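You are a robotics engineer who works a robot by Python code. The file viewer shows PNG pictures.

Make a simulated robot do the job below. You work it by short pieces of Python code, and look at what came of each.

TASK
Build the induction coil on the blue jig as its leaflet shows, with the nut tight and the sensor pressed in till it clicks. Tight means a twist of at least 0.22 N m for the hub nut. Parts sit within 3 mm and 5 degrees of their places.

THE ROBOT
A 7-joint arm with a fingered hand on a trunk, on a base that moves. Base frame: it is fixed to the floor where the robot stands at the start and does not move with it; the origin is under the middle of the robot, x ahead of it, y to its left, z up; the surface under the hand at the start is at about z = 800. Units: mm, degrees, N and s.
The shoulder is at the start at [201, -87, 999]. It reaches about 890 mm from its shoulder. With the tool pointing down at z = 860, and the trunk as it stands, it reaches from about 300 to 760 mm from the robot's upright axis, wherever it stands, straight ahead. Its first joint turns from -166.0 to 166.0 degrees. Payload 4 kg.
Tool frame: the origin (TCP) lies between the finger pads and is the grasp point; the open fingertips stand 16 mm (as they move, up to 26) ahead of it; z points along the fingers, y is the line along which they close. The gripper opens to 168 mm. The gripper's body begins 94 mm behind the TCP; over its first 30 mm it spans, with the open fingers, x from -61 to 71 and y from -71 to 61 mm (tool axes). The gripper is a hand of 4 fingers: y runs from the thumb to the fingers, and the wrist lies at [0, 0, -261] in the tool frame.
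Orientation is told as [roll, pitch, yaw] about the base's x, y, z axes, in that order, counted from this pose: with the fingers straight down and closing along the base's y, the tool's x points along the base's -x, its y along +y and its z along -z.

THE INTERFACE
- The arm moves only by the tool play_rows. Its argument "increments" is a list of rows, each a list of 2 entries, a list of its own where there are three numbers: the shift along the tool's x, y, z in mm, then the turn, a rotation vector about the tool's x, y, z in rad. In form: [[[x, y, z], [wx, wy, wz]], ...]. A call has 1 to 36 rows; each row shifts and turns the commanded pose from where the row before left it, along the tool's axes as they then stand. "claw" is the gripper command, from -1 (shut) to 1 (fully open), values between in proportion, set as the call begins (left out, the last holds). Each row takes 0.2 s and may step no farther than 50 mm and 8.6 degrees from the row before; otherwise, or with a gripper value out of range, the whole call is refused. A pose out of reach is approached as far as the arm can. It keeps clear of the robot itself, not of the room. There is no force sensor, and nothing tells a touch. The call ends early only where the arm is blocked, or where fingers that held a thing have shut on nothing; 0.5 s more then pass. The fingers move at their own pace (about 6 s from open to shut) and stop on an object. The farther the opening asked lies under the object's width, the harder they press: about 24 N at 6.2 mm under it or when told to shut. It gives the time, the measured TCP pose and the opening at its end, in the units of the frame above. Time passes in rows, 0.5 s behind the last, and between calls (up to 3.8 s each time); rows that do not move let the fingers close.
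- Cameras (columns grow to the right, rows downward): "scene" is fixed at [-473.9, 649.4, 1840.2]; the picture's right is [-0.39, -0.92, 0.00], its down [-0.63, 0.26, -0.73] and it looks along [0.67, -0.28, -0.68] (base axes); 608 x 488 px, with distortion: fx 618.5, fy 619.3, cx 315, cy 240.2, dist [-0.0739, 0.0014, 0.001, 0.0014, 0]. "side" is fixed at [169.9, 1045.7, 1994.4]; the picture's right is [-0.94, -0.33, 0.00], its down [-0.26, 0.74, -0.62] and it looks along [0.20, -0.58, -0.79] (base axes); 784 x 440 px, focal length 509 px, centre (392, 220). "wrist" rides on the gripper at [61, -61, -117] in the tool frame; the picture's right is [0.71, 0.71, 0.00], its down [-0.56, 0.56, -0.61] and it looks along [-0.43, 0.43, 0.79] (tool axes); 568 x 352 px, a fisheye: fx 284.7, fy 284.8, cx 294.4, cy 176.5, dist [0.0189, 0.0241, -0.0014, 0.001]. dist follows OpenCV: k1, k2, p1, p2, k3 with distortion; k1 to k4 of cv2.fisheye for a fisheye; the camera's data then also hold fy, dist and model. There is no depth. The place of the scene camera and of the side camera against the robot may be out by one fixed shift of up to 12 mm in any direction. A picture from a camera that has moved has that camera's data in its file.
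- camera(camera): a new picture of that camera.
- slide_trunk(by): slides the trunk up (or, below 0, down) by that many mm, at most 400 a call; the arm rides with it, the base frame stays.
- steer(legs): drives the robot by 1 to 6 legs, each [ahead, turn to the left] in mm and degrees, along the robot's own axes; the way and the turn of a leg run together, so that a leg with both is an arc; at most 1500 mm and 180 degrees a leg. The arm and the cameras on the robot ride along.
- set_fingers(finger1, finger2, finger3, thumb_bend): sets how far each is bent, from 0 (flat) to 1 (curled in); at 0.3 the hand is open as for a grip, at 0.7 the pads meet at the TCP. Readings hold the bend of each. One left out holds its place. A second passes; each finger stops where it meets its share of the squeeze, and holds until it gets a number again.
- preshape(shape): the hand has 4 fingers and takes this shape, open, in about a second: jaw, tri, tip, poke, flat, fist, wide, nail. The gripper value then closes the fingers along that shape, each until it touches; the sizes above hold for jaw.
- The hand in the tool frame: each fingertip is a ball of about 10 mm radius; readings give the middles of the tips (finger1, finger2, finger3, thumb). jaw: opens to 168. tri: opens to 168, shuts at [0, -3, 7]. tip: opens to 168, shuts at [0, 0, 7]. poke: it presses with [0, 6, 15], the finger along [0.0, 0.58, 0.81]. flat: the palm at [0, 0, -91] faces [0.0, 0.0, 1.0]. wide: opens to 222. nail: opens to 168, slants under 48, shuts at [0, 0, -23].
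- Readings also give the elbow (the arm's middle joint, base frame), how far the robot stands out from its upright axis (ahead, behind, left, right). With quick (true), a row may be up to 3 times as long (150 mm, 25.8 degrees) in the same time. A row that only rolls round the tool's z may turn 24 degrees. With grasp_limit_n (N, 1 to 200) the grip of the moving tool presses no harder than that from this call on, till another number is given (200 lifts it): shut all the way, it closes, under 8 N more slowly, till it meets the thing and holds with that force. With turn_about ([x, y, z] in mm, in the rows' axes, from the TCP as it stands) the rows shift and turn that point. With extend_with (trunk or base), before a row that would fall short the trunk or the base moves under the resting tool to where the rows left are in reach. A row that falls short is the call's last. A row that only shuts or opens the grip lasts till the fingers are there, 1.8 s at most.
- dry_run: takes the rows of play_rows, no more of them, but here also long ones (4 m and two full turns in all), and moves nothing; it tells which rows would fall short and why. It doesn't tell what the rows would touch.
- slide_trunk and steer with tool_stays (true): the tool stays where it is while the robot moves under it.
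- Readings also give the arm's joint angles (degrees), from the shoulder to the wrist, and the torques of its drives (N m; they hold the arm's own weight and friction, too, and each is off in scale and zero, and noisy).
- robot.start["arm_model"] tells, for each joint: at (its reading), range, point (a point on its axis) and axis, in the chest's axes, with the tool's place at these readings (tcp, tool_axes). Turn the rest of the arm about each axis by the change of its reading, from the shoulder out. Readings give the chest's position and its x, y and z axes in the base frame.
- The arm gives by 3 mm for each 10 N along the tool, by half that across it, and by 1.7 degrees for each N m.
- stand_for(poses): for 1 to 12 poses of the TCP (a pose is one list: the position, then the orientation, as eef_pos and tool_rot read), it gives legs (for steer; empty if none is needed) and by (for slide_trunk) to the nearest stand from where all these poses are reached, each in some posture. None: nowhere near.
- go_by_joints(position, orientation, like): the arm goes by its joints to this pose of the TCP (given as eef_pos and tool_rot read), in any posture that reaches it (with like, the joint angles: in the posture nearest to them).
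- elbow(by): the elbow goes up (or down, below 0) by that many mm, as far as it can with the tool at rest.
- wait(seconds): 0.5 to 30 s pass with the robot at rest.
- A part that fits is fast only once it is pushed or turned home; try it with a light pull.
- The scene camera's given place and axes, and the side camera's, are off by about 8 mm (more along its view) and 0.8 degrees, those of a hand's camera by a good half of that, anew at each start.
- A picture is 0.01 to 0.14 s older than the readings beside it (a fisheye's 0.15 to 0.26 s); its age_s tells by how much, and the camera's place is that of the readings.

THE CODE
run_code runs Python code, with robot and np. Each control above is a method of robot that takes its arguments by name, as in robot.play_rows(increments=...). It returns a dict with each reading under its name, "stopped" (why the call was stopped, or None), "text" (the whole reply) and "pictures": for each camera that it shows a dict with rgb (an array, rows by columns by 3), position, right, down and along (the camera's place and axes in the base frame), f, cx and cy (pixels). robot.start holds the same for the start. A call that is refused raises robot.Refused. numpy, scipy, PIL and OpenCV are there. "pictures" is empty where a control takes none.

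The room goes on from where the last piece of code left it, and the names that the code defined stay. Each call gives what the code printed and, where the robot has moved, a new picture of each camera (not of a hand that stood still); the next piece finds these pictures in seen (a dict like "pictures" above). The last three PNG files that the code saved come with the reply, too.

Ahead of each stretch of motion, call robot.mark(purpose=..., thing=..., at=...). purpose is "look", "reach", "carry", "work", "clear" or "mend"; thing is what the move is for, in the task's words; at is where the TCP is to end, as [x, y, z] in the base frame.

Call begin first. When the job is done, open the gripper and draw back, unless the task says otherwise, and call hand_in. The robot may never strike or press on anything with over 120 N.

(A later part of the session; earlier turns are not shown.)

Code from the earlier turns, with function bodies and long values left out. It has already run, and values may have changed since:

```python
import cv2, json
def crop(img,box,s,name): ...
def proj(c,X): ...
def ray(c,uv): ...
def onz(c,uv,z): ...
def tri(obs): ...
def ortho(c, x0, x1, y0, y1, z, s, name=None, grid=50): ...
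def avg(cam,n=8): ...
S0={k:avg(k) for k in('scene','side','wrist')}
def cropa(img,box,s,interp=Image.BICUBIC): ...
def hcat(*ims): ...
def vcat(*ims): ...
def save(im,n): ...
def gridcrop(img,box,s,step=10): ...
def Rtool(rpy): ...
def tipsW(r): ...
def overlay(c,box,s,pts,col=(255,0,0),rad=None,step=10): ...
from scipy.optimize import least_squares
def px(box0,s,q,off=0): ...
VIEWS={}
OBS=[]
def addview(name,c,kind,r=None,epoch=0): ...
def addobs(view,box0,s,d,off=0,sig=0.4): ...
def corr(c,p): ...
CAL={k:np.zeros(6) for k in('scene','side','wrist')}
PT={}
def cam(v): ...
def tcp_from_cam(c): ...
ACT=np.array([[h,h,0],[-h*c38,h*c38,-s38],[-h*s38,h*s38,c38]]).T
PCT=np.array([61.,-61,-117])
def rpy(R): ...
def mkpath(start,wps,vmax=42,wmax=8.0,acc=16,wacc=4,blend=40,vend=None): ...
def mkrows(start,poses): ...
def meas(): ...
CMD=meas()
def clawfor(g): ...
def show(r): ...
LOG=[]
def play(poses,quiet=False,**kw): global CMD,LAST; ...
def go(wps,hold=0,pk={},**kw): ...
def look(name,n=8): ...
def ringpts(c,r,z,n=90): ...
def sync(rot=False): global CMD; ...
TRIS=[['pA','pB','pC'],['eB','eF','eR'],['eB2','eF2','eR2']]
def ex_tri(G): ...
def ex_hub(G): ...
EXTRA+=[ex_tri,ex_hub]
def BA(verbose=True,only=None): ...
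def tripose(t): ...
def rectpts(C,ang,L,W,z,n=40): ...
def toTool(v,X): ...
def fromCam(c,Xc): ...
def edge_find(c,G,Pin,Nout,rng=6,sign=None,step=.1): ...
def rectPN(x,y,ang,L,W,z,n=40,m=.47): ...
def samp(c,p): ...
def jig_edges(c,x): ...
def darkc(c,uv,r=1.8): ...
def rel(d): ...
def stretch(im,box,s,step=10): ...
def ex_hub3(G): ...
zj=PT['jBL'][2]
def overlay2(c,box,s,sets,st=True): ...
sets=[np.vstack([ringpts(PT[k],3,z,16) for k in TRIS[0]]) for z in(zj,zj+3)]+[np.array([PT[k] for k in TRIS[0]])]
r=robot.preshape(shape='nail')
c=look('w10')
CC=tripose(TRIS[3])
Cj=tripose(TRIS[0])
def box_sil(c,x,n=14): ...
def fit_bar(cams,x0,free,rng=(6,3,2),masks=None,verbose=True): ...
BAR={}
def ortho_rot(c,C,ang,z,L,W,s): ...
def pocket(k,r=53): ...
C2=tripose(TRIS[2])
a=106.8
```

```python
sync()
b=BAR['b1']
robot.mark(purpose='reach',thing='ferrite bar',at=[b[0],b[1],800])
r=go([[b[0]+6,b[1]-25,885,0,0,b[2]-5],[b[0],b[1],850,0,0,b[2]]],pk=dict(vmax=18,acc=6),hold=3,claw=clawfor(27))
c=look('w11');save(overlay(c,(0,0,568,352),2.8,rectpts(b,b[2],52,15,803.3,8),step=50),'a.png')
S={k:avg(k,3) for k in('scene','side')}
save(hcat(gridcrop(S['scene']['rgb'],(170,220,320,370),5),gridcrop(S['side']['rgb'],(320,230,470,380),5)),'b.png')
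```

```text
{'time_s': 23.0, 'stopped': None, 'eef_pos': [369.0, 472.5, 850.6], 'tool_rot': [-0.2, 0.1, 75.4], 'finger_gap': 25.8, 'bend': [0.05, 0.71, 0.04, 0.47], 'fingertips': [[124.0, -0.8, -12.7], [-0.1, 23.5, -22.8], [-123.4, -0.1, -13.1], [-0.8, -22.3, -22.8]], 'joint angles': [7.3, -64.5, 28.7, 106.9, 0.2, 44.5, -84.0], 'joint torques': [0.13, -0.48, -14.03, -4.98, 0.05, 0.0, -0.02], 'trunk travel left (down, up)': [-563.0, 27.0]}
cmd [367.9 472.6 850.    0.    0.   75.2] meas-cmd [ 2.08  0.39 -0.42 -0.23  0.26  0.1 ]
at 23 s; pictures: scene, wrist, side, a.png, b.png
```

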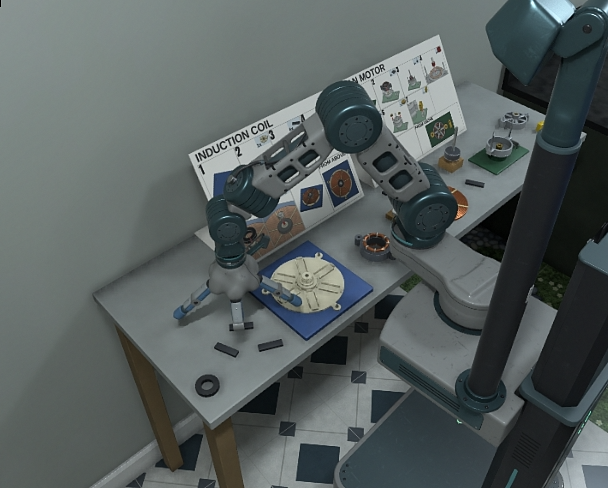

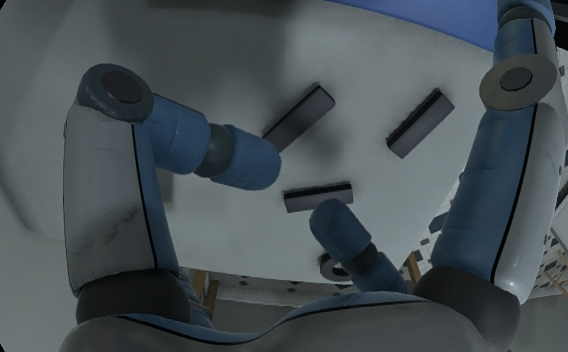

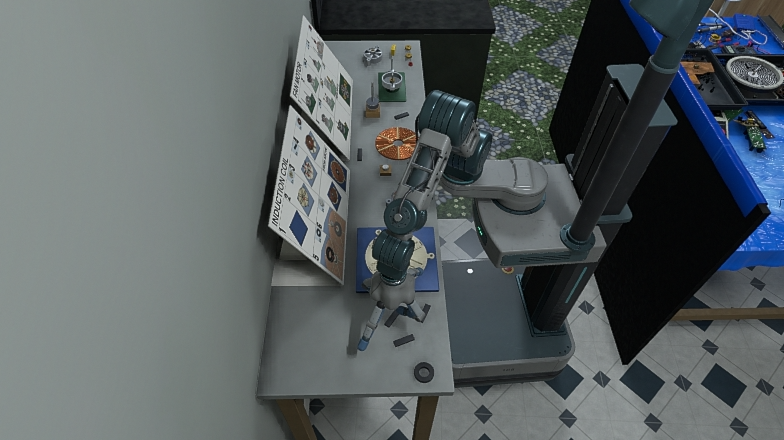

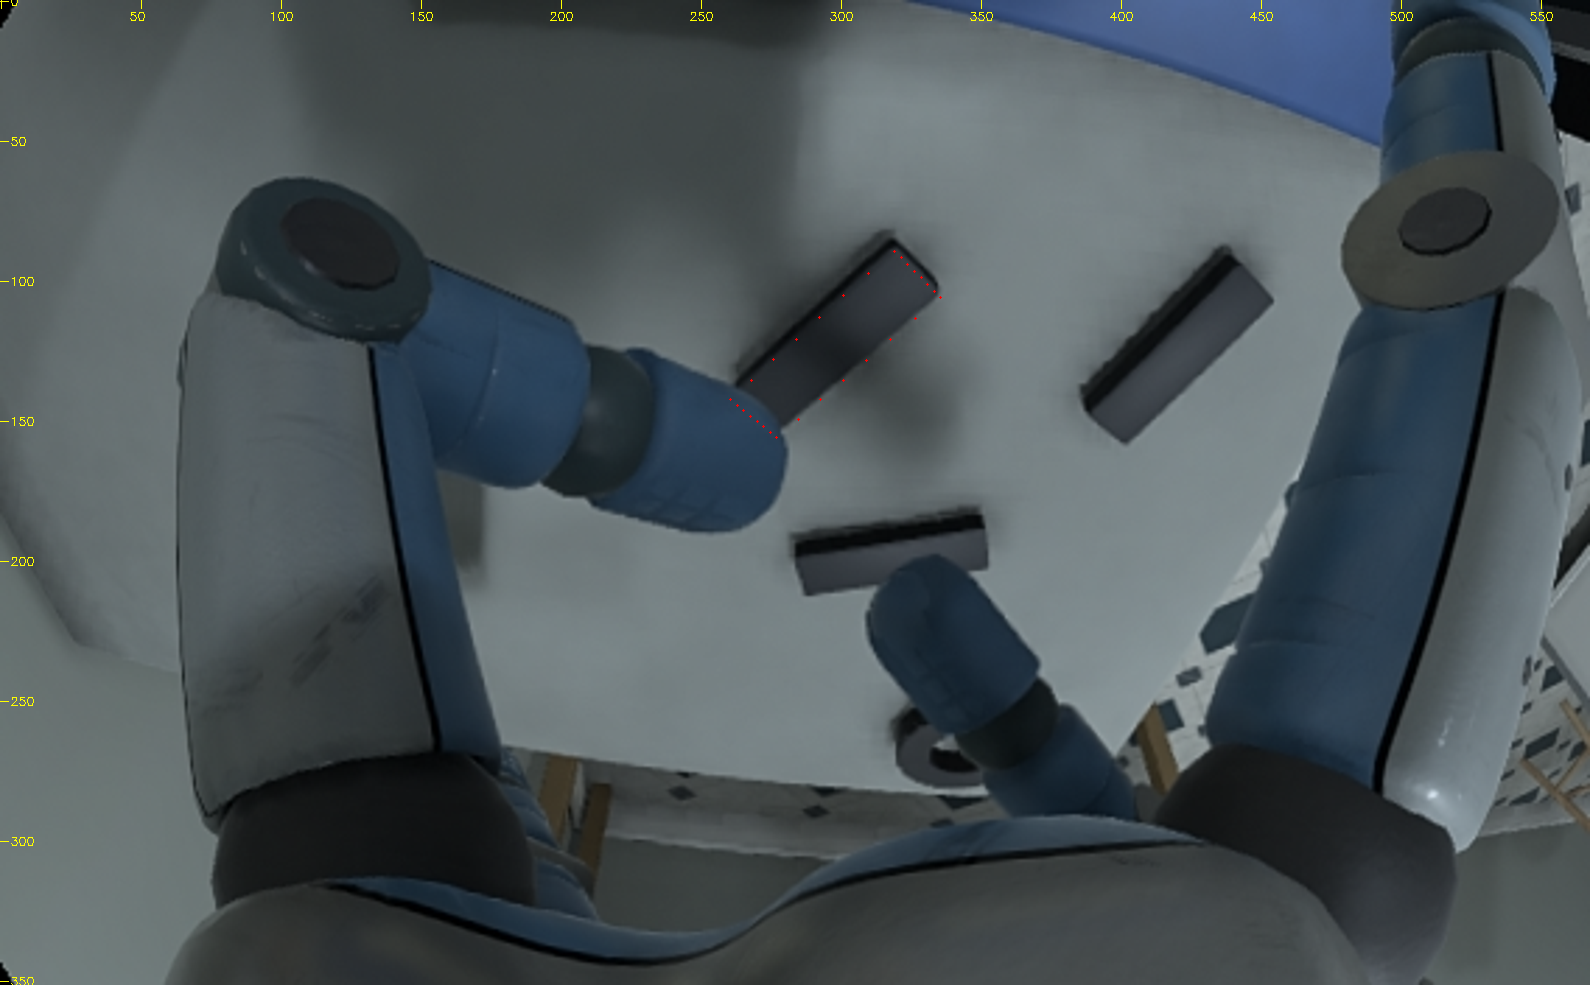

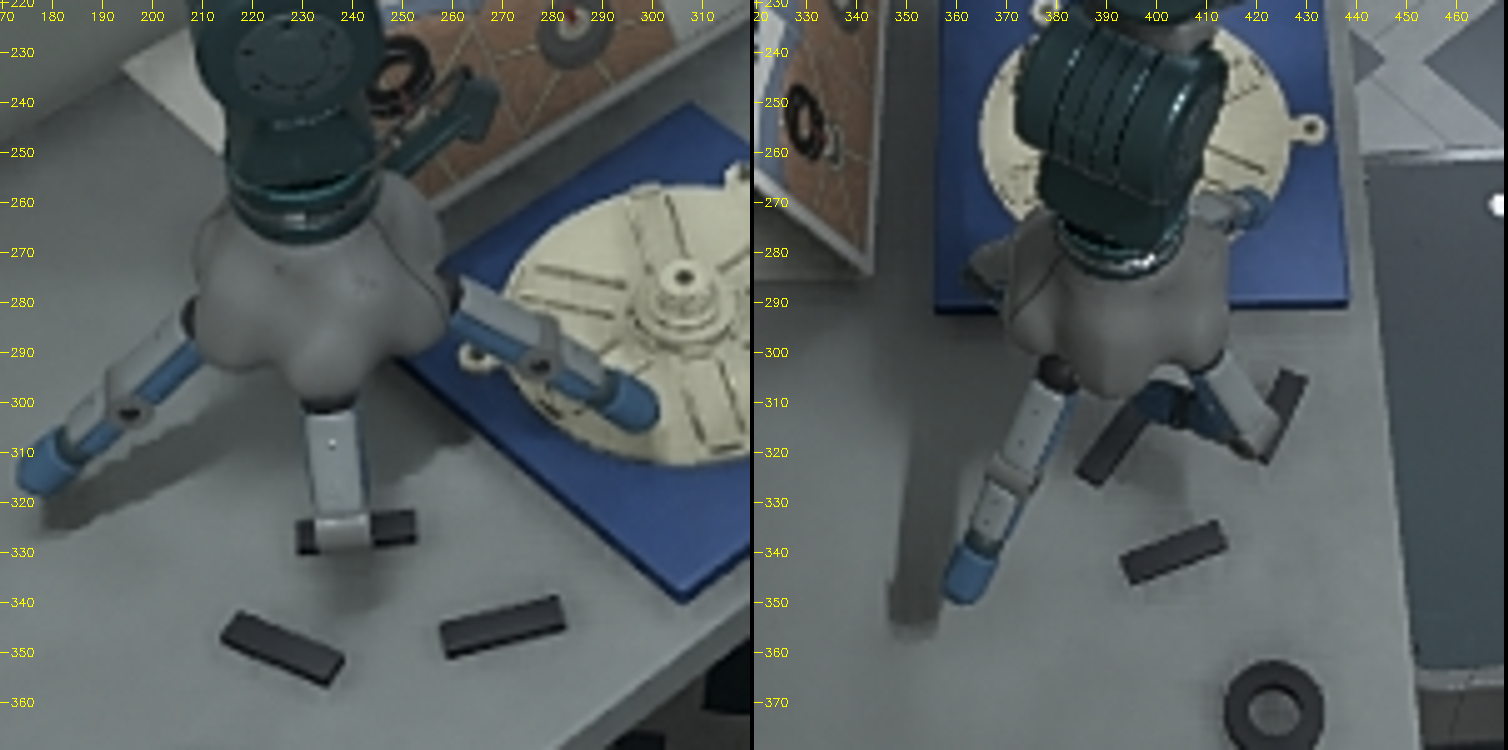

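```python
# offset of the measured pose against the summed-up commands
off=np.zeros(3);synced={1:1,2:1,4:1,8:1}
for i,(cm,m,rd) in enumerate(LOG):
    if i in synced:
        off+=(LOG[i-1][1][:3] if i!=8 else np.array([419.476,297.309,894.736]))-LOG[i-1][0][:3]
    print(i,'cam',(m[:3]-cm[:3]+off).round(1),'eef',(np.array(rd['eef_pos'])-cm[:3]+off).round(1))
OFF=off.copy()
CT=corr(dict(S0['wrist'],position=PCT,right=ACT[:,0],down=ACT[:,1],along=ACT[:,2]),CAL['wrist'])
def onplane(uv,ax,val):
    d=ray(CT,uv)[0];return (CT['position']+d*(val-CT['position'][ax])/d[ax]).round(1)
for nm,q in(('open',(1190/2.5,218/2.5)),('69',(1265/2.8,267/2.8)),('44',(1199/2.8,297/2.8)),('26',(1148/2.8,324/2.8))):
    print(nm,[onplane(q,1,v) for v in(-9,-11,-13)])
print('rim',[onplane((a/2.8,b/2.8),1,-11) for a,b in((1288,265),(1118,335),(1250,232),(1160,380))])
print('nail',onplane((341/2.8,243/2.8),0,11))
for k in('b1','b2','b3'): fit_bar([cam('w11')],np.r_[BAR[k][:3],52,15,803.3,5],[0,1,2,3,4])
save(vcat(*[ortho_rot(cam('w11'),BAR[k],BAR[k][2],803.3,80,36,10) for k in('b1','b2','b3')]),'a.png')
print(cam('w11')['position'])
```

```text
0 cam [ 1.6  0.1 -0.4] eef [ 1.  -0.8 -0.2]
1 cam [ 1.5 -0.2 -1.1] eef [ 0.3 -0.9 -0.6]
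2 cam [-0.6 -0.9 -1.5] eef [ 1.1 -1.2 -0.8]
3 cam [-0.6 -1.  -1.4] eef [ 0.1 -1.2 -0.5]
4 cam [ 1.5 -0.3  0.1] eef [ 1.4 -1.7  0.3]
5 cam [-1.3 -0.9 -1.9] eef [-0.3 -1.1 -1.4]
6 cam [0.8 0.2 2.2] eef [-0.6 -0.7  3.3]
7 cam [ 1.  -1.7 -1.3] eef [ 0.5 -1.9 -0.4]
8 cam [ 3.1 -1.  -2.1] eef [ 2.1 -1.5 -1.1]
open [array([ 78.1,  -9. , -48.8]), array([ 77.3, -11. , -51.5]), array([ 76.5, -13. , -54.1])]
69 [array([ 71.7,  -9. , -44.9]), array([ 71.2, -11. , -47.8]), array([ 70.6, -13. , -50.6])]
44 [array([ 64.6,  -9. , -42. ]), array([ 64.3, -11. , -44.9]), array([ 64.1, -13. , -47.9])]
26 [array([ 58.5,  -9. , -40.2]), array([ 58.5, -11. , -43.2]), array([ 58.5, -13. , -46.2])]
rim [array([ 72.8, -11. , -49.8]), array([ 55.3, -11. , -41.4]), array([ 73. , -11. , -41.3]), array([ 56.3, -11. , -52. ])]
nail [ 11.  -75.3 -47.3]
[368.61 472.14  75.29  54.01  15.59 803.3    5.  ] mad 0.02 [[0, 14, 14, 14]]
[297.3  430.12  84.37  52.46  18.99 803.3    5.  ] mad 0.10 [[14, 14, 14, 14]]
[321.76 518.6   41.64  52.37  18.99 803.3    5.  ] mad 0.14 [[14, 14, 5, 14]]
[410.37879886 402.37197636 963.5212477 ]
at 23 s; pictures: a.png
```

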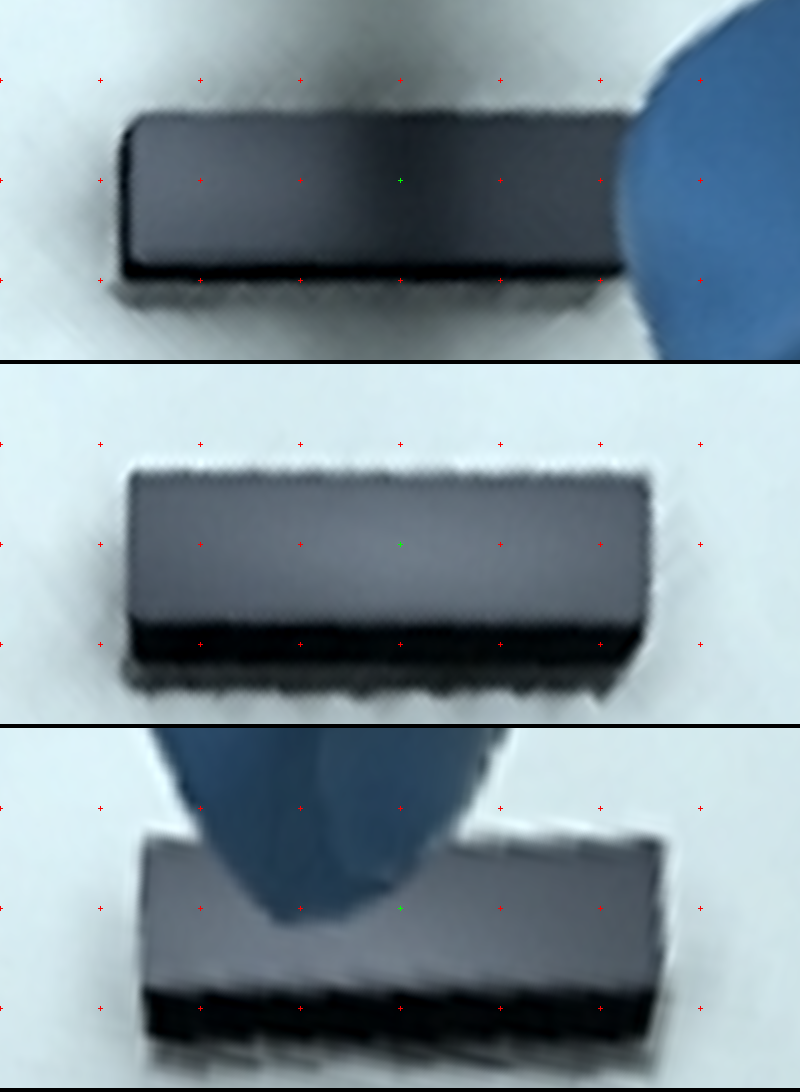

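```python
CMD[:3]=CMD[:3]-OFF+[.9,-.7,-1.1]
def best_cam(name):
    """hand camera with its place averaged over the two pose readings"""
    V=VIEWS[name];c=corr(V['c'],CAL['wrist']);p,_=tcp_from_cam(V['c'])
    e=np.array(V['r']['eef_pos'])+[.1,.3,-.6];c['position']=c['position']+(e-p)/2;c['tcp']=(e+p)/2;return c
def fit_top(c,x0,free=[0,1,2],rng=(6,3,2),verbose=True,n=24,dark=100):
    x0=np.array(x0,float);G=np.log(np.asarray(c['rgb'],float).mean(2)+8)
    for rg in rng:
        P,N=rectPN(*x0[:6],n=n,m=.42);v=np.asarray(c['position'])-P;near=(v*N).sum(1)/v[:,2]>.12
        q1,s1,n1=edge_find(c,G,P,N,rg,1);q2,s2,_=edge_find(c,G,P,N,rg,-1)
        q=np.where(near[:,None],q2,q1);s=np.where(near,s2,s1)
        a=samp(c,q-2*n1);b=samp(c,q+2.5*n1)
        ok=(s>.06)&(a[:,2]<a[:,0]*1.35+4)&(b[:,2]<b[:,0]*1.4+8)&(a.mean(1)<dark)
        def f(y):
            x=x0.copy();x[free]=y
            return np.r_[((proj(c,rectPN(*x[:6],n=n,m=.42)[0])-q)*n1).sum(1)[ok],(y-x0[free])*.02]
        sol=least_squares(f,x0[free],loss='cauchy',f_scale=.5);x0[free]=sol.x
    if verbose: print('bar',x0.round(2),'mad %.2f'%np.median(np.abs(sol.fun)),ok.reshape(4,-1).sum(1).tolist())
    return x0
c=best_cam('w11')
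for k in('b1','b2','b3'): BAR[k]=fit_top(c,np.r_[BAR[k][:3],52,15,803.3,5],dark=120)
b=BAR['b1']
robot.mark(purpose='reach',thing='ferrite bar',at=[b[0],b[1],815])
r=robot.preshape(shape='jaw');show(r)
T1=np.array([b[0],b[1],842,0,0,b[2]-45]);T2=T1.copy();T2[2]=815.3
ps=list(mkpath(CMD,[T1],vmax=20,wmax=4,acc=8))+list(mkpath(T1,[T2],vmax=8,acc=4))+[T2]*3
print(len(ps))
r=play(ps,claw=clawfor(42))
look('w12');c=best_cam('w12');save(overlay(c,(150,40,440,290),4.5,rectpts(b,b[2],52,15,803.3,8)),'a.png')
fit_top(c,b);print(c['tcp'])
```

```text
bar [367.88 471.55  75.28  52.    15.   803.3    5.  ] mad 0.11 [0, 23, 24, 24]
bar [294.95 430.18  84.35  52.    15.   803.3    5.  ] mad 0.20 [24, 24, 24, 24]
bar [320.09 519.82  41.97  52.    15.   803.3    5.  ] mad 0.20 [24, 24, 12, 24]
{'time_s': 23.9, 'stopped': None, 'eef_pos': [368.9, 472.5, 850.6], 'tool_rot': [-0.2, 0.1, 75.4], 'finger_gap': 166.0, 'bend': [0.29, 0.33, 0.29, 0.31], 'fingertips': [[94.6, -0.5, 6.1], [-0.4, 87.8, 8.1], [-94.6, -0.2, 6.1], [-0.2, -89.9, 8.0]], 'joint angles': [7.3, -64.5, 28.7, 106.9, 0.2, 44.5, -83.9], 'joint torques': [0.1, -0.37, -13.92, -5.16, 0.05, 0.04, -0.03], 'trunk travel left (down, up)': [-563.0, 27.0]}
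23
{'time_s': 28.9, 'stopped': None, 'eef_pos': [368.3, 471.9, 817.7], 'tool_rot': [-0.1, -0.1, 30.3], 'finger_gap': 42.3, 'bend': [0.6, 0.6, 0.6, 0.6], 'fingertips': [[29.5, 0.0, 7.1], [0.3, 29.8, 5.7], [-30.5, -0.4, 6.9], [-0.3, -31.1, 7.3]], 'joint angles': [3.9, -60.4, 32.0, 110.0, 0.1, 38.0, -39.6], 'joint torques': [0.15, -1.01, -11.54, -3.16, -0.31, 0.06, 0.05], 'trunk travel left (down, up)': [-563.0, 27.0]}
cmd [367.9 471.6 815.3   0.    0.   30.3] meas-cmd [ 1.27  0.91  2.73 -0.05  0.02  0.06]
bar [368.1  473.09  74.46  52.    15.   803.3    5.  ] mad 0.24 [24, 24, 15, 6]
[368.77293489 472.33026381 817.56629089]
at 29 s; pictures: scene, wrist, side, a.png
```

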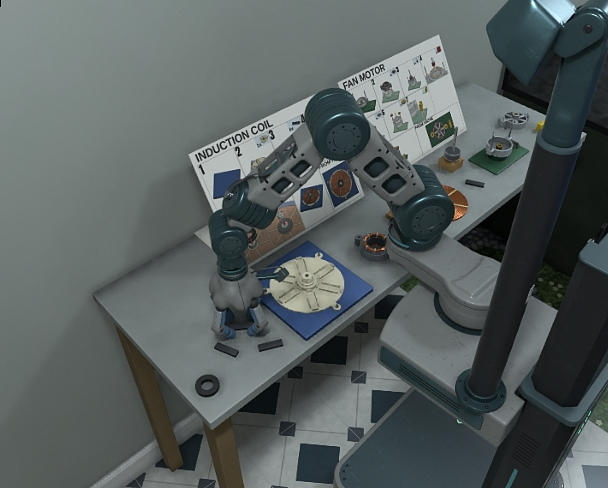

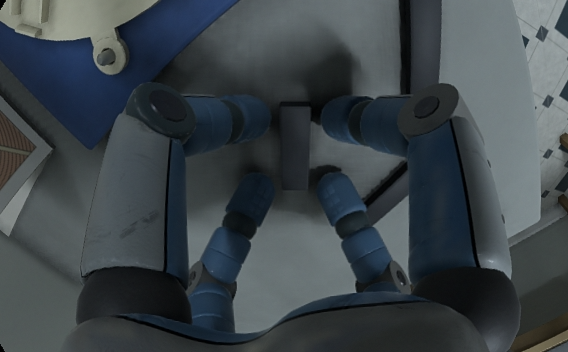

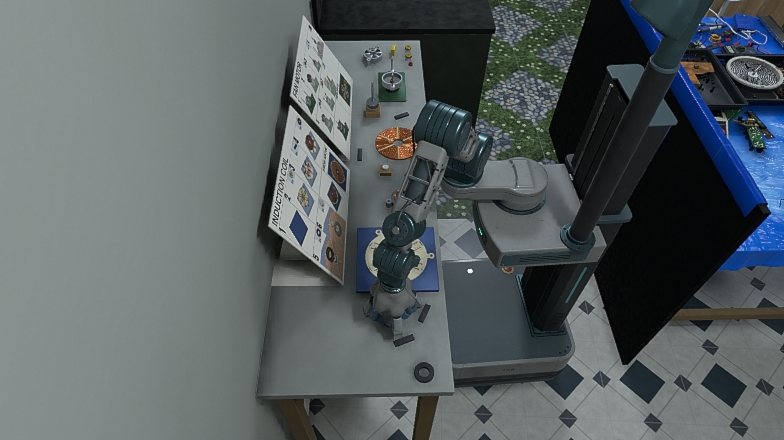

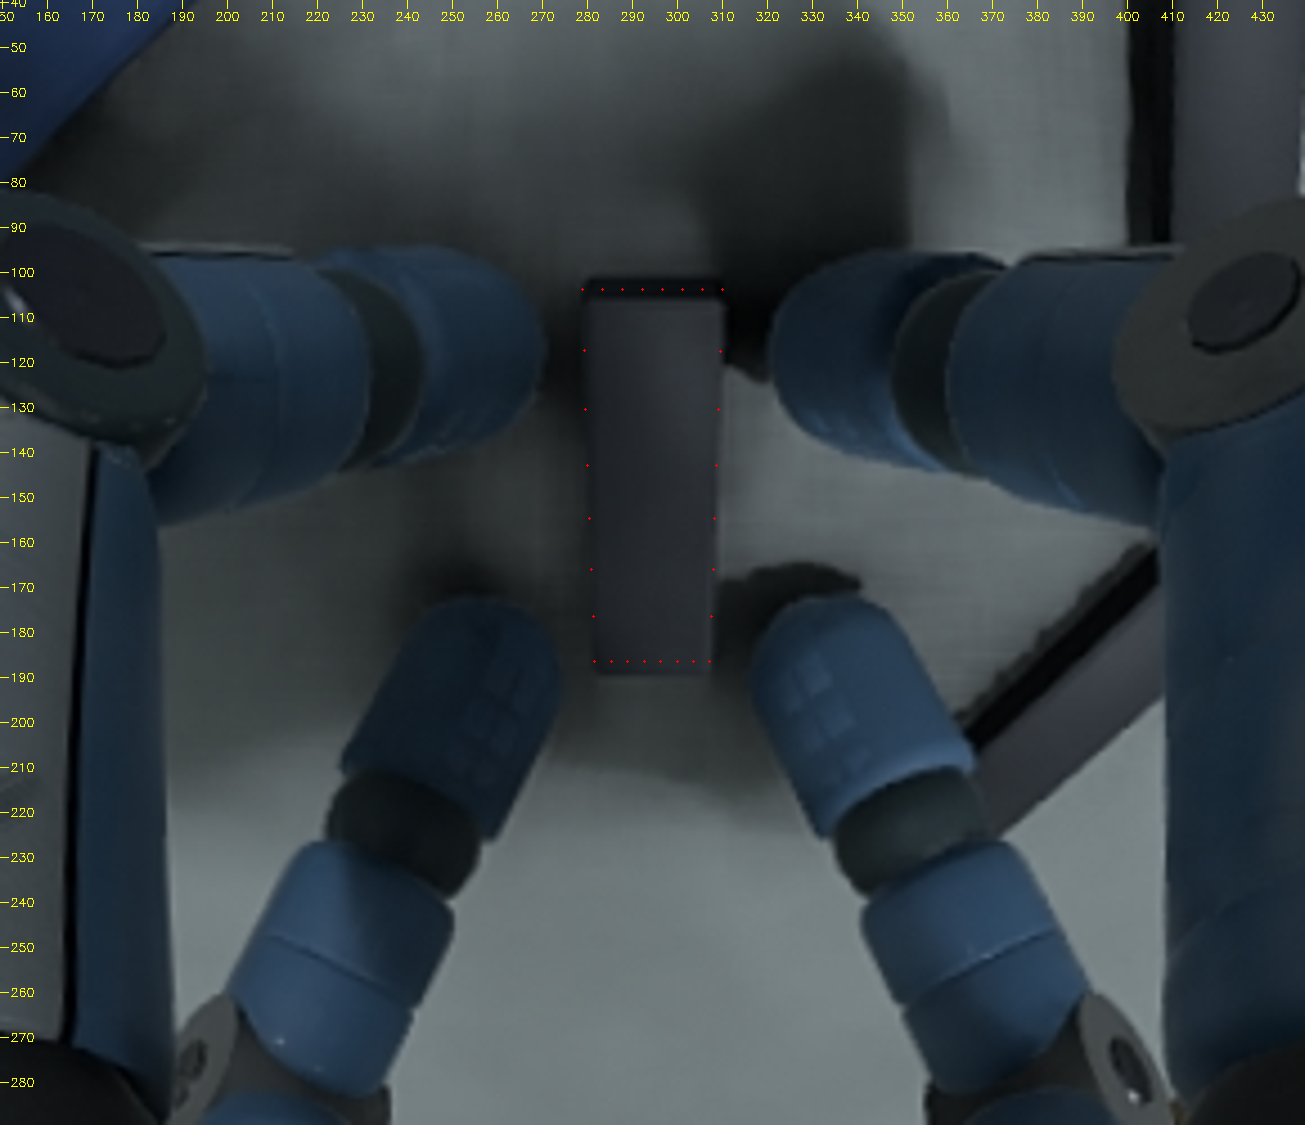

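```python
a=CMD.copy();a[2]=817.5
r=play([a,a,a],claw=-1,grasp_limit_n=6)
look('w13')
robot.mark(purpose='carry',thing='ferrite bar',at=[*pocket(0,53.5)[0],838])
r=go([rel([0,0,22,0,0,0])],pk=dict(vmax=8,acc=4),hold=2)
look('w14');save(hcat(stretch(cam('w13')['rgb'],(210,70,380,250),4.5),stretch(cam('w14')['rgb'],(210,70,380,250),4.5)),'a.png')
```

```text
{'time_s': 30.0, 'stopped': None, 'eef_pos': [368.2, 472.6, 818.3], 'tool_rot': [-0.1, -0.1, 30.3], 'finger_gap': 21.2, 'bend': [0.64, 0.64, 0.64, 0.65], 'fingertips': [[22.5, 0.2, 7.0], [0.6, 20.9, 6.8], [-21.7, 0.2, 6.8], [0.5, -20.8, 7.0]], 'joint angles': [3.8, -60.4, 31.9, 110.0, 0.1, 38.1, -39.6], 'joint torques': [0.26, -0.7, -13.37, -3.94, -0.15, 0.08, -0.04], 'trunk travel left (down, up)': [-563.0, 27.0]}
cmd [367.9 471.6 817.5   0.    0.   30.3] meas-cmd [ 1.86  0.35  1.41 -0.07  0.01  0.02]
{'time_s': 31.6, 'stopped': None, 'eef_pos': [368.0, 470.7, 841.1], 'tool_rot': [-0.1, 0.0, 30.3], 'finger_gap': 23.8, 'bend': [0.68, 0.68, 0.68, 0.65], 'fingertips': [[16.9, -0.1, 4.4], [-0.6, 17.0, 3.5], [-16.1, -0.8, 4.2], [-0.2, -17.5, 5.1]], 'joint angles': [3.8, -60.4, 28.4, 110.1, 0.1, 41.6, -39.5], 'joint torques': [0.17, -0.19, -13.26, -5.11, -0.02, 0.03, -0.03], 'trunk travel left (down, up)': [-563.0, 27.0]}
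cmd [367.9 471.6 839.5   0.    0.   30.3] meas-cmd [-0.33 -0.32  0.32 -0.18  0.09 -0.01]
at 32 s; pictures: scene, wrist, side, a.png
```

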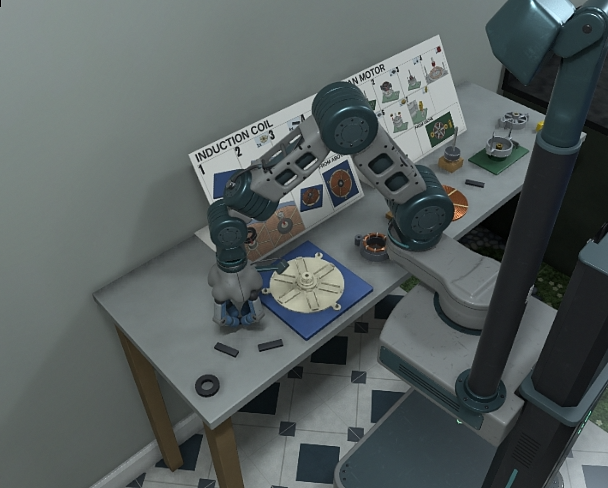

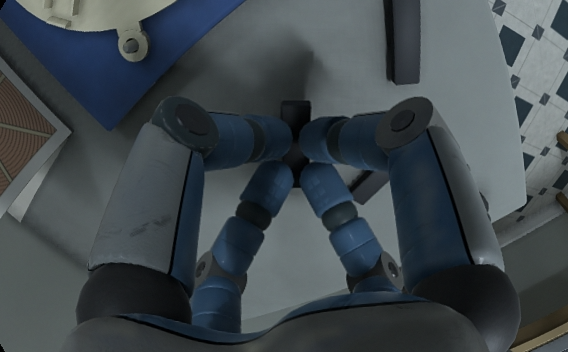

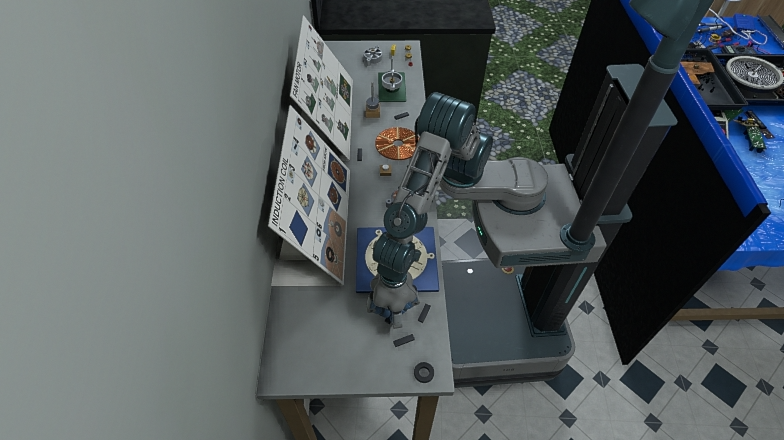

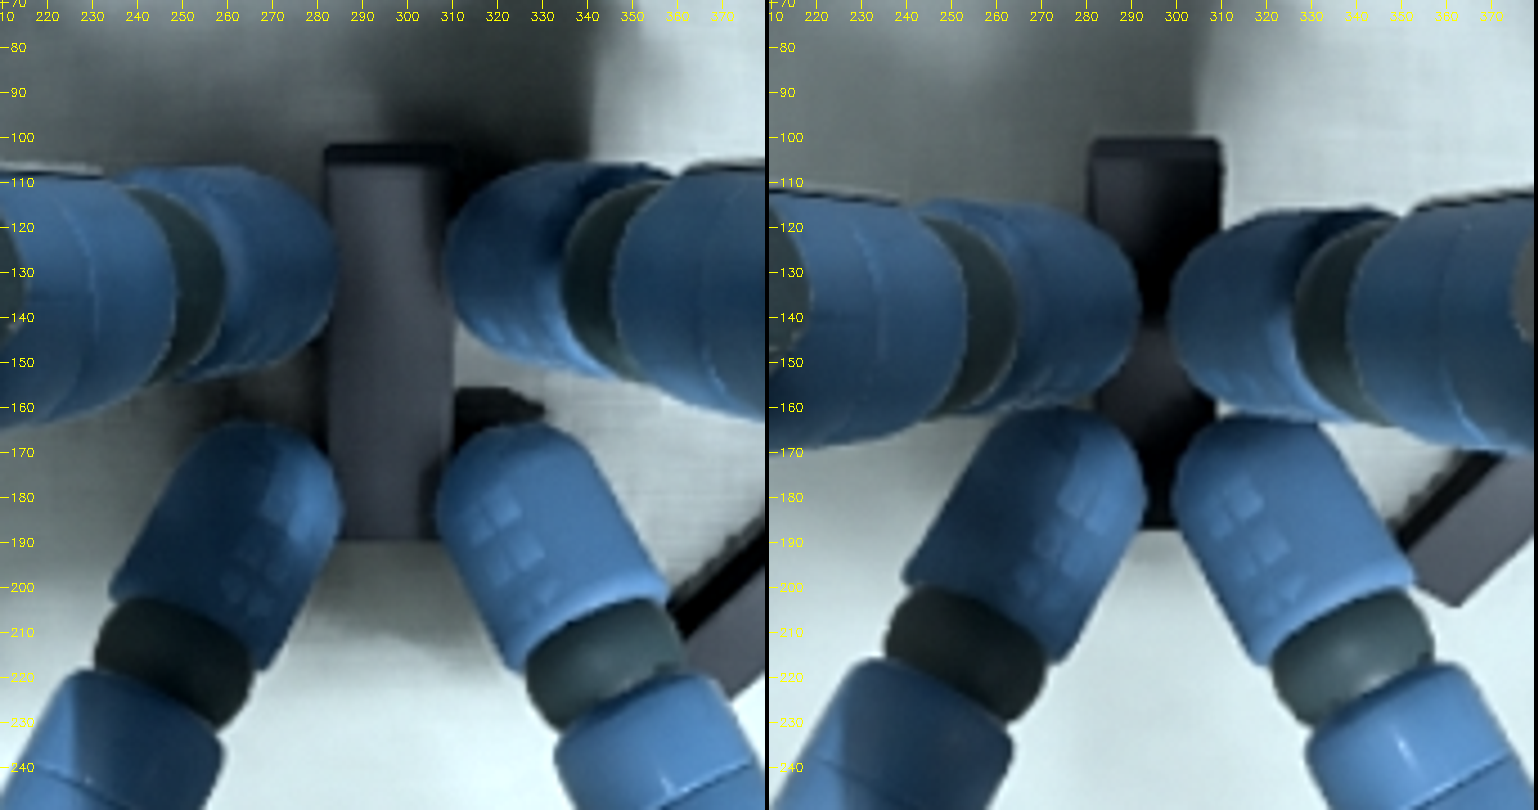

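```python
r=robot.wait(seconds=1);LAST=r;show(r)
look('w15');save(hcat(stretch(cam('w14')['rgb'],(210,70,380,250),4.5),stretch(cam('w15')['rgb'],(210,70,380,250),4.5)),'a.png')
S={k:avg(k,3) for k in('scene','side')}
save(hcat(stretch(S['scene']['rgb'],(200,280,280,350),10),stretch(S['side']['rgb'],(360,280,430,350),10)),'b.png')
```

```text
{'time_s': 32.6, 'stopped': None, 'eef_pos': [368.0, 470.7, 841.1], 'tool_rot': [-0.1, 0.0, 30.3], 'finger_gap': 23.9, 'bend': [0.69, 0.68, 0.68, 0.65], 'fingertips': [[15.1, 0.1, 3.7], [0.0, 16.2, 4.4], [-14.9, -0.5, 3.6], [0.3, -18.1, 5.0]], 'joint angles': [3.8, -60.4, 28.4, 110.1, 0.1, 41.6, -39.5], 'joint torques': [0.11, -0.34, -13.54, -5.03, 0.02, 0.03, -0.04], 'trunk travel left (down, up)': [-563.0, 27.0]}
at 33 s; pictures: scene, wrist, side, a.png, b.png
```

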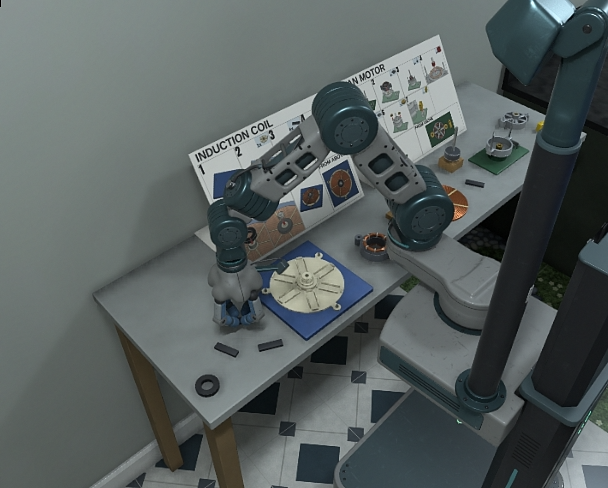

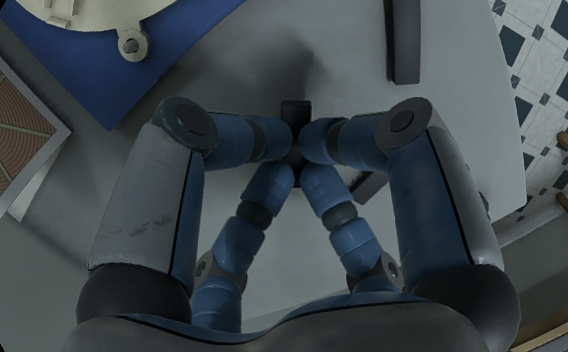

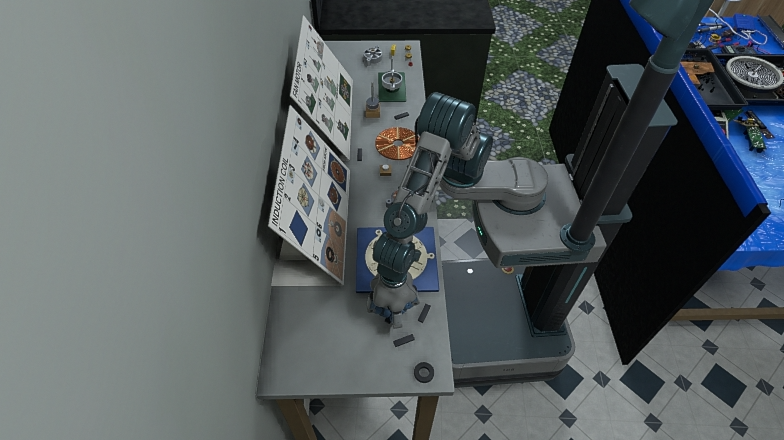

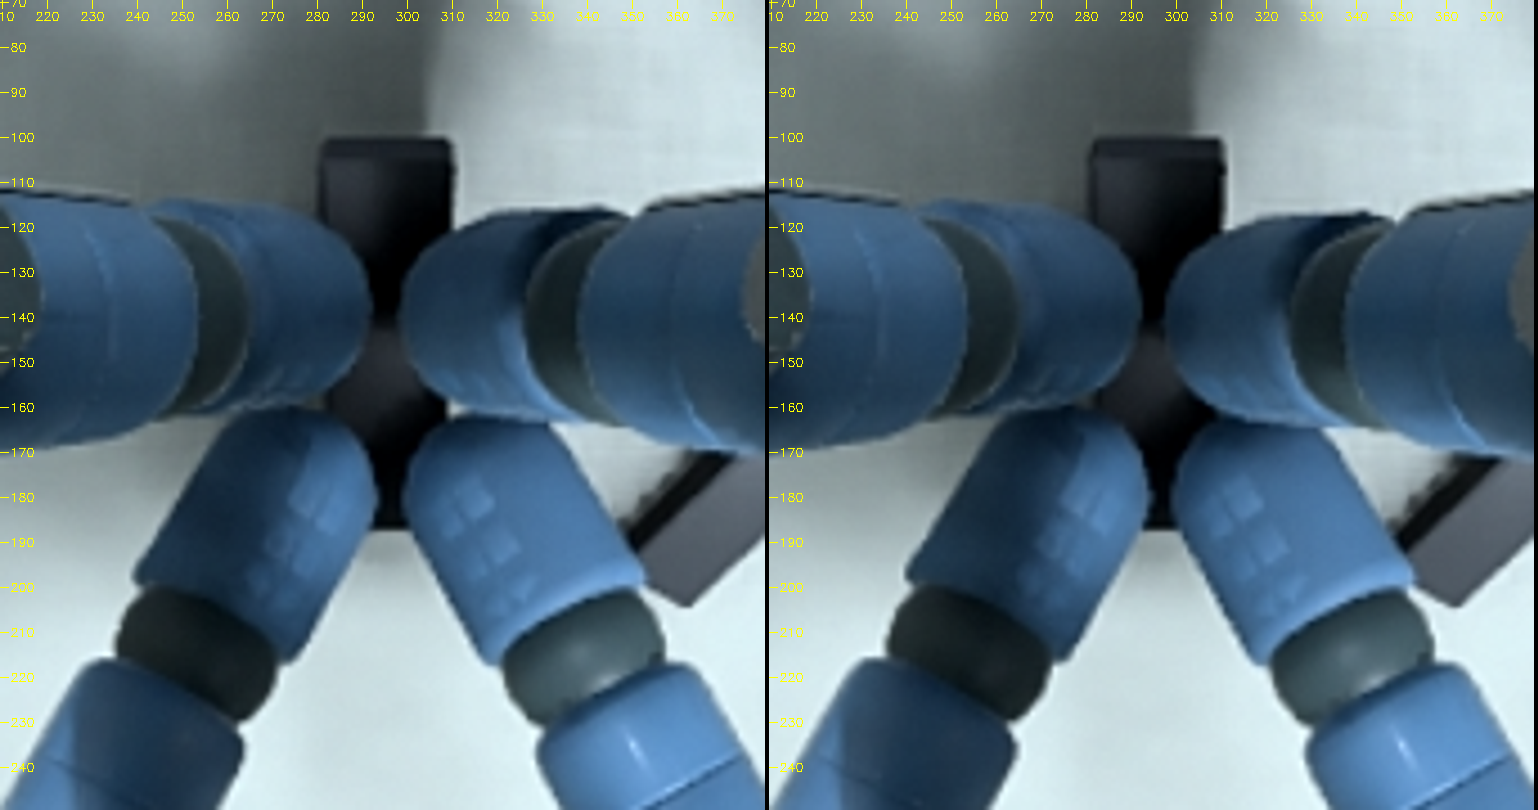

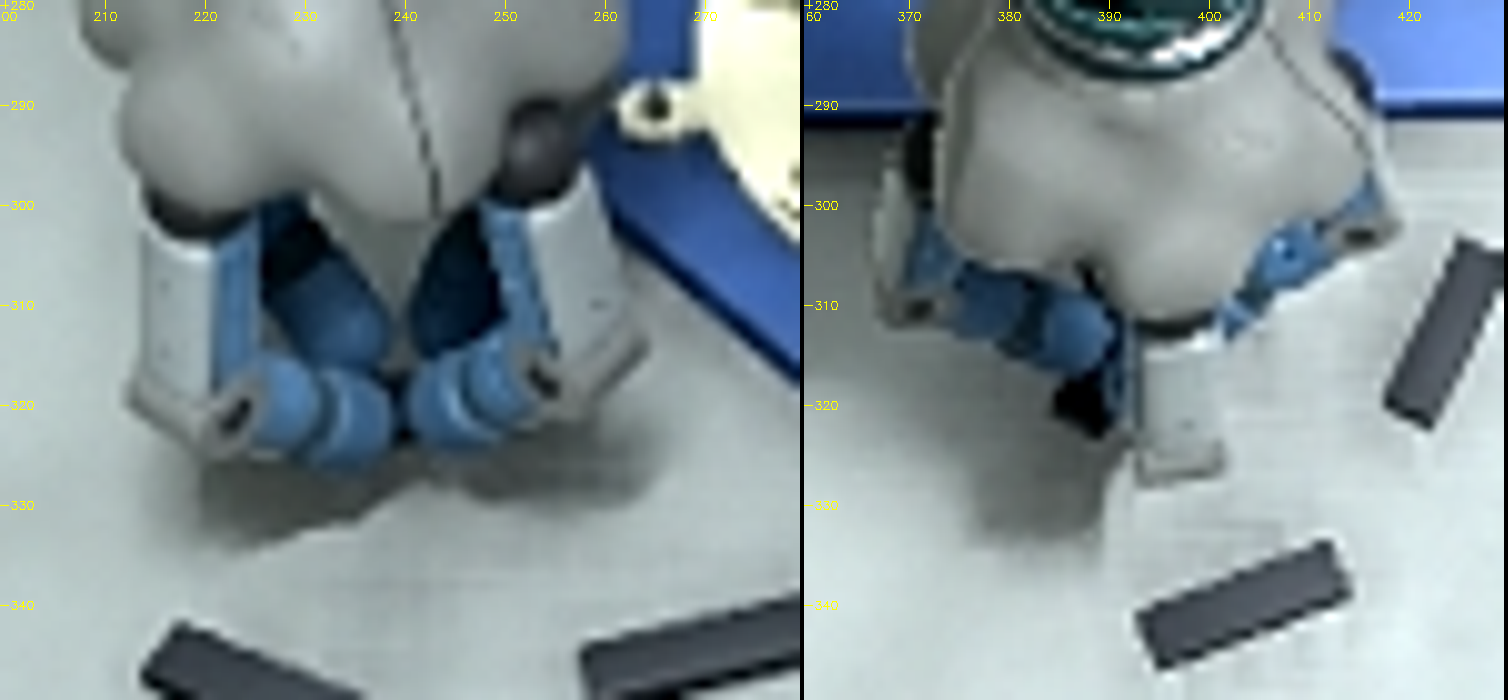

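```python
for k in('b1','b2','b3'): OBS.append(('w11',k,proj(best_cam('w11'),[*BAR[k][:2],803.3])[0],.4))
bb=fit_top(best_cam('w12'),BAR['b1'],free=[0,1]);OBS.append(('w12','b1',proj(best_cam('w12'),[*bb[:2],803.3])[0],.5))
EXTRA.append(lambda G:np.array([(G('b1')[2]-805.2)/.4]))
BA()
CC=tripose(TRIS[3]);HUBZ=PT['hub3'][2]
for k in BAR: BAR[k][:2]=PT[k][:2];BAR[k][3:7]=[52,15,PT['b1'][2],5]
def circPN(x,y,r,z,n=48):
    t=np.linspace(0,2*np.pi,n,endpoint=False);N=np.c_[np.cos(t),np.sin(t),0*t];return N*r+[x,y,z],N
def fit_circle(c,x0,sign,free=[0,1,2],rng=(6,3,2),G=None,okf=None,n=48,verbose=True,thr=.04):
    x0=np.array(x0,float)
    if G is None: G=np.log(np.asarray(c['rgb'],float).mean(2)+30)
    for rg in rng:
        P,N=circPN(*x0,n);q,s,n1=edge_find(c,G,P,N,rg,sign);H,W=G.shape
        ok=(s>thr)&(q[:,0]>2)&(q[:,1]>2)&(q[:,0]<W-3)&(q[:,1]<H-3)
        if okf: ok&=okf(samp(c,q-2.5*n1),samp(c,q+2.5*n1),P,N)
        def f(y):
            x=x0.copy();x[free]=y;return np.r_[((proj(c,circPN(*x,n)[0])-q)*n1).sum(1)[ok],(y-x0[free])*.02]
        sol=least_squares(f,x0[free],loss='cauchy',f_scale=.5);x0[free]=sol.x
    if verbose: print('circle',x0.round(2),'mad %.2f'%np.median(np.abs(sol.fun)),int(ok.sum()),'of',n)
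    return x0
for v in('w10','w9'): fit_circle(cam(v),[*CC[:2],5,HUBZ],1)
p,a=pocket(0,53.5)
r=go([rel([0,0,26,0,0,0]),[p[0],p[1],868,0,0,a-45],[p[0],p[1],846,0,0,a-45]],pk=dict(vmax=24,acc=7,blend=18),hold=3)
look('w16');c=best_cam('w16');h=fit_circle(c,[*CC[:2],5,HUBZ],1);print(c['tcp'])
def pocket_sets(h,a):
    u=np.array([np.cos(np.radians(a)),np.sin(np.radians(a))]);pc=h[:2]+53.5*u
    return [rectpts(pc,a,54,17,CC[2]-1,14),rectpts(pc,a,56,19,CC[2]+3.5,14),ringpts(h,85,CC[2]-1,200)]
save(overlay2(c,(200,30,390,230),6,pocket_sets(h,a)),'a.png')
```

```text
bar [368.03 473.1   75.28  52.    15.   803.3    5.  ] mad 0.26 [23, 24, 15, 7]
scene rms 0.19 [] 
side rms 0.15 [] 
w0 rms 0.22 [] [ 0.2   0.22  0.09 -0.01  0.03  0.08]
w1 rms 0.15 [] [ 0.49  0.19  2.05  0.08  0.18 -0.07]
w2 rms 0.14 [] [-0.   -0.31 -0.35  0.07 -0.04  0.01]
w3 rms 0.07 [] [ 0.19  0.66 -2.79  0.01  0.01 -0.02]
scene1 rms 0.06 [] 
side1 rms 0.07 [] 
w5 rms 0.27 [] [-0.03  0.17 -0.2  -0.01 -0.01  0.02]
w7 rms 0.25 [] [-0.68 -0.2   0.8  -0.05 -0.12  0.06]
w8 rms 0.23 [] [ 0.17 -0.58 -0.06  0.08  0.02 -0.02]
w9 rms 0.14 [] [ 0.28 -2.33  3.66 -0.03  0.02 -0.05]
scene2 rms 0.20 [] 
side2 rms 0.17 [] 
w10 rms 0.19 [] [ 0.22  0.45 -0.2  -0.08  0.06 -0.04]
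w11 rms 0.12 [] [-0.09  0.28  0.06 -0.04 -0.   -0.03]
w12 rms 0.19 [] [-0.05 -0.56 -0.04  0.05 -0.01 -0.  ]
{'scene': [3.0, -4.36, -10.42, -0.03, -0.1, 0.28], 'side': [-6.58, 2.26, 12.25, -0.11, 0.4, -0.35], 'wrist': [0.46, 1.95, 4.72, 0.03, -0.07, 0.09]} sd wrist [0.71 0.64 0.77 0.09 0.12 0.14]
b1 [368.6 472.2 805.1] [0.6 0.6 0.4]
b2 [296.1 431.  805.1] [0.7 0.7 0.4]
b3 [320.8 520.2 805.1] [0.8 0.7 0.4]
b4 [664.5 -46.8 805.1] [1.7 1.7 0.4]
b5 [457.1  -7.5 805.1] [1.1 1.  0.4]
b6 [ 596.9 -274.8  805.1] [2.5 2.4 0.4]
coil [ 564.  -141.2  804.7] [2.3 2.2 2.8]
eB [599.3 639.3 803.1] [1.  0.8 0.8]
eB2 [580.1 580.9 803. ] [0.8 0.7 0.8]
eB3 [433.6 392.8 817.2] [0.7 0.6 0.8]
eF [437.8 680.3 803. ] [1.  0.8 0.8]
eF2 [418.  619.1 802.9] [0.8 0.7 0.8]
eF3 [328.4 263.7 816.9] [0.7 0.6 0.8]
eR [483.1 520.  803. ] [0.8 0.7 0.7]
eR2 [465.9 459.7 802.9] [0.7 0.6 0.8]
eR3 [492.8 237.2 817.1] [0.6 0.6 0.9]
hub [506.7 613.2 829.3] [0.9 0.7 0.8]
hub2 [488.  553.2 829.3] [0.7 0.6 0.8]
hub3 [418.2 297.9 843.5] [0.6 0.6 0.7]
jBL [483.1 434.5 811.1] [0.8 0.8 0.8]
jBR [556.9 239.5 811.1] [0.9 0.8 0.8]
jFL [277.9 356.6 811.1] [0.7 0.8 0.8]
jFR [351.8 160.5 811.1] [0.9 0.9 0.8]
nut [249.3 581.7 807.7] [1.  0.9 1.1]
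pA [491.9 237.1 824.5] [0.6 0.6 0.7]
pB [432.9 392.8 824.4] [0.6 0.6 0.7]
pC [327.5 264.  824.5] [0.6 0.6 0.7]
sB [501.  128.  829.1] [1.  0.8 1.2]
sF [424.3  72.8 829.1] [1.  0.8 1.2]
sens [559.4  -5.9 824.3] [2.2 2.2 2.7]
[418.26 297.92 817.1 ] [(96.16, 80.84), (96.18, -159.15), (96.15, -39.14)]
circle [418.3  298.11   4.4  843.49] mad 0.09 48 of 48
circle [418.27 298.06   4.39 843.49] mad 0.10 48 of 48
{'time_s': 35.7, 'stopped': None, 'eef_pos': [451.8, 337.1, 847.9], 'tool_rot': [-0.2, 0.0, 5.9], 'finger_gap': 23.7, 'bend': [0.68, 0.67, 0.68, 0.65], 'fingertips': [[15.1, 0.1, 3.7], [-0.4, 16.5, 4.1], [-16.1, -0.2, 4.9], [0.3, -18.1, 5.0]], 'joint angles': [18.6, -58.5, 17.0, 127.1, 0.0, 36.0, -31.9], 'joint torques': [-0.11, -0.48, -10.89, -4.49, 0.03, 0.04, -0.03], 'trunk travel left (down, up)': [-563.0, 27.0]}
cmd [452.1 339.4 846.    0.    0.    5.8] meas-cmd [ 0.64 -1.15  1.24 -0.11  0.14  0.13]
circle [418.29 297.71   4.57 843.49] mad 0.12 48 of 48
[452.3079074 337.8153528 847.2708871]
at 36 s; pictures: scene, wrist, side, a.png
```

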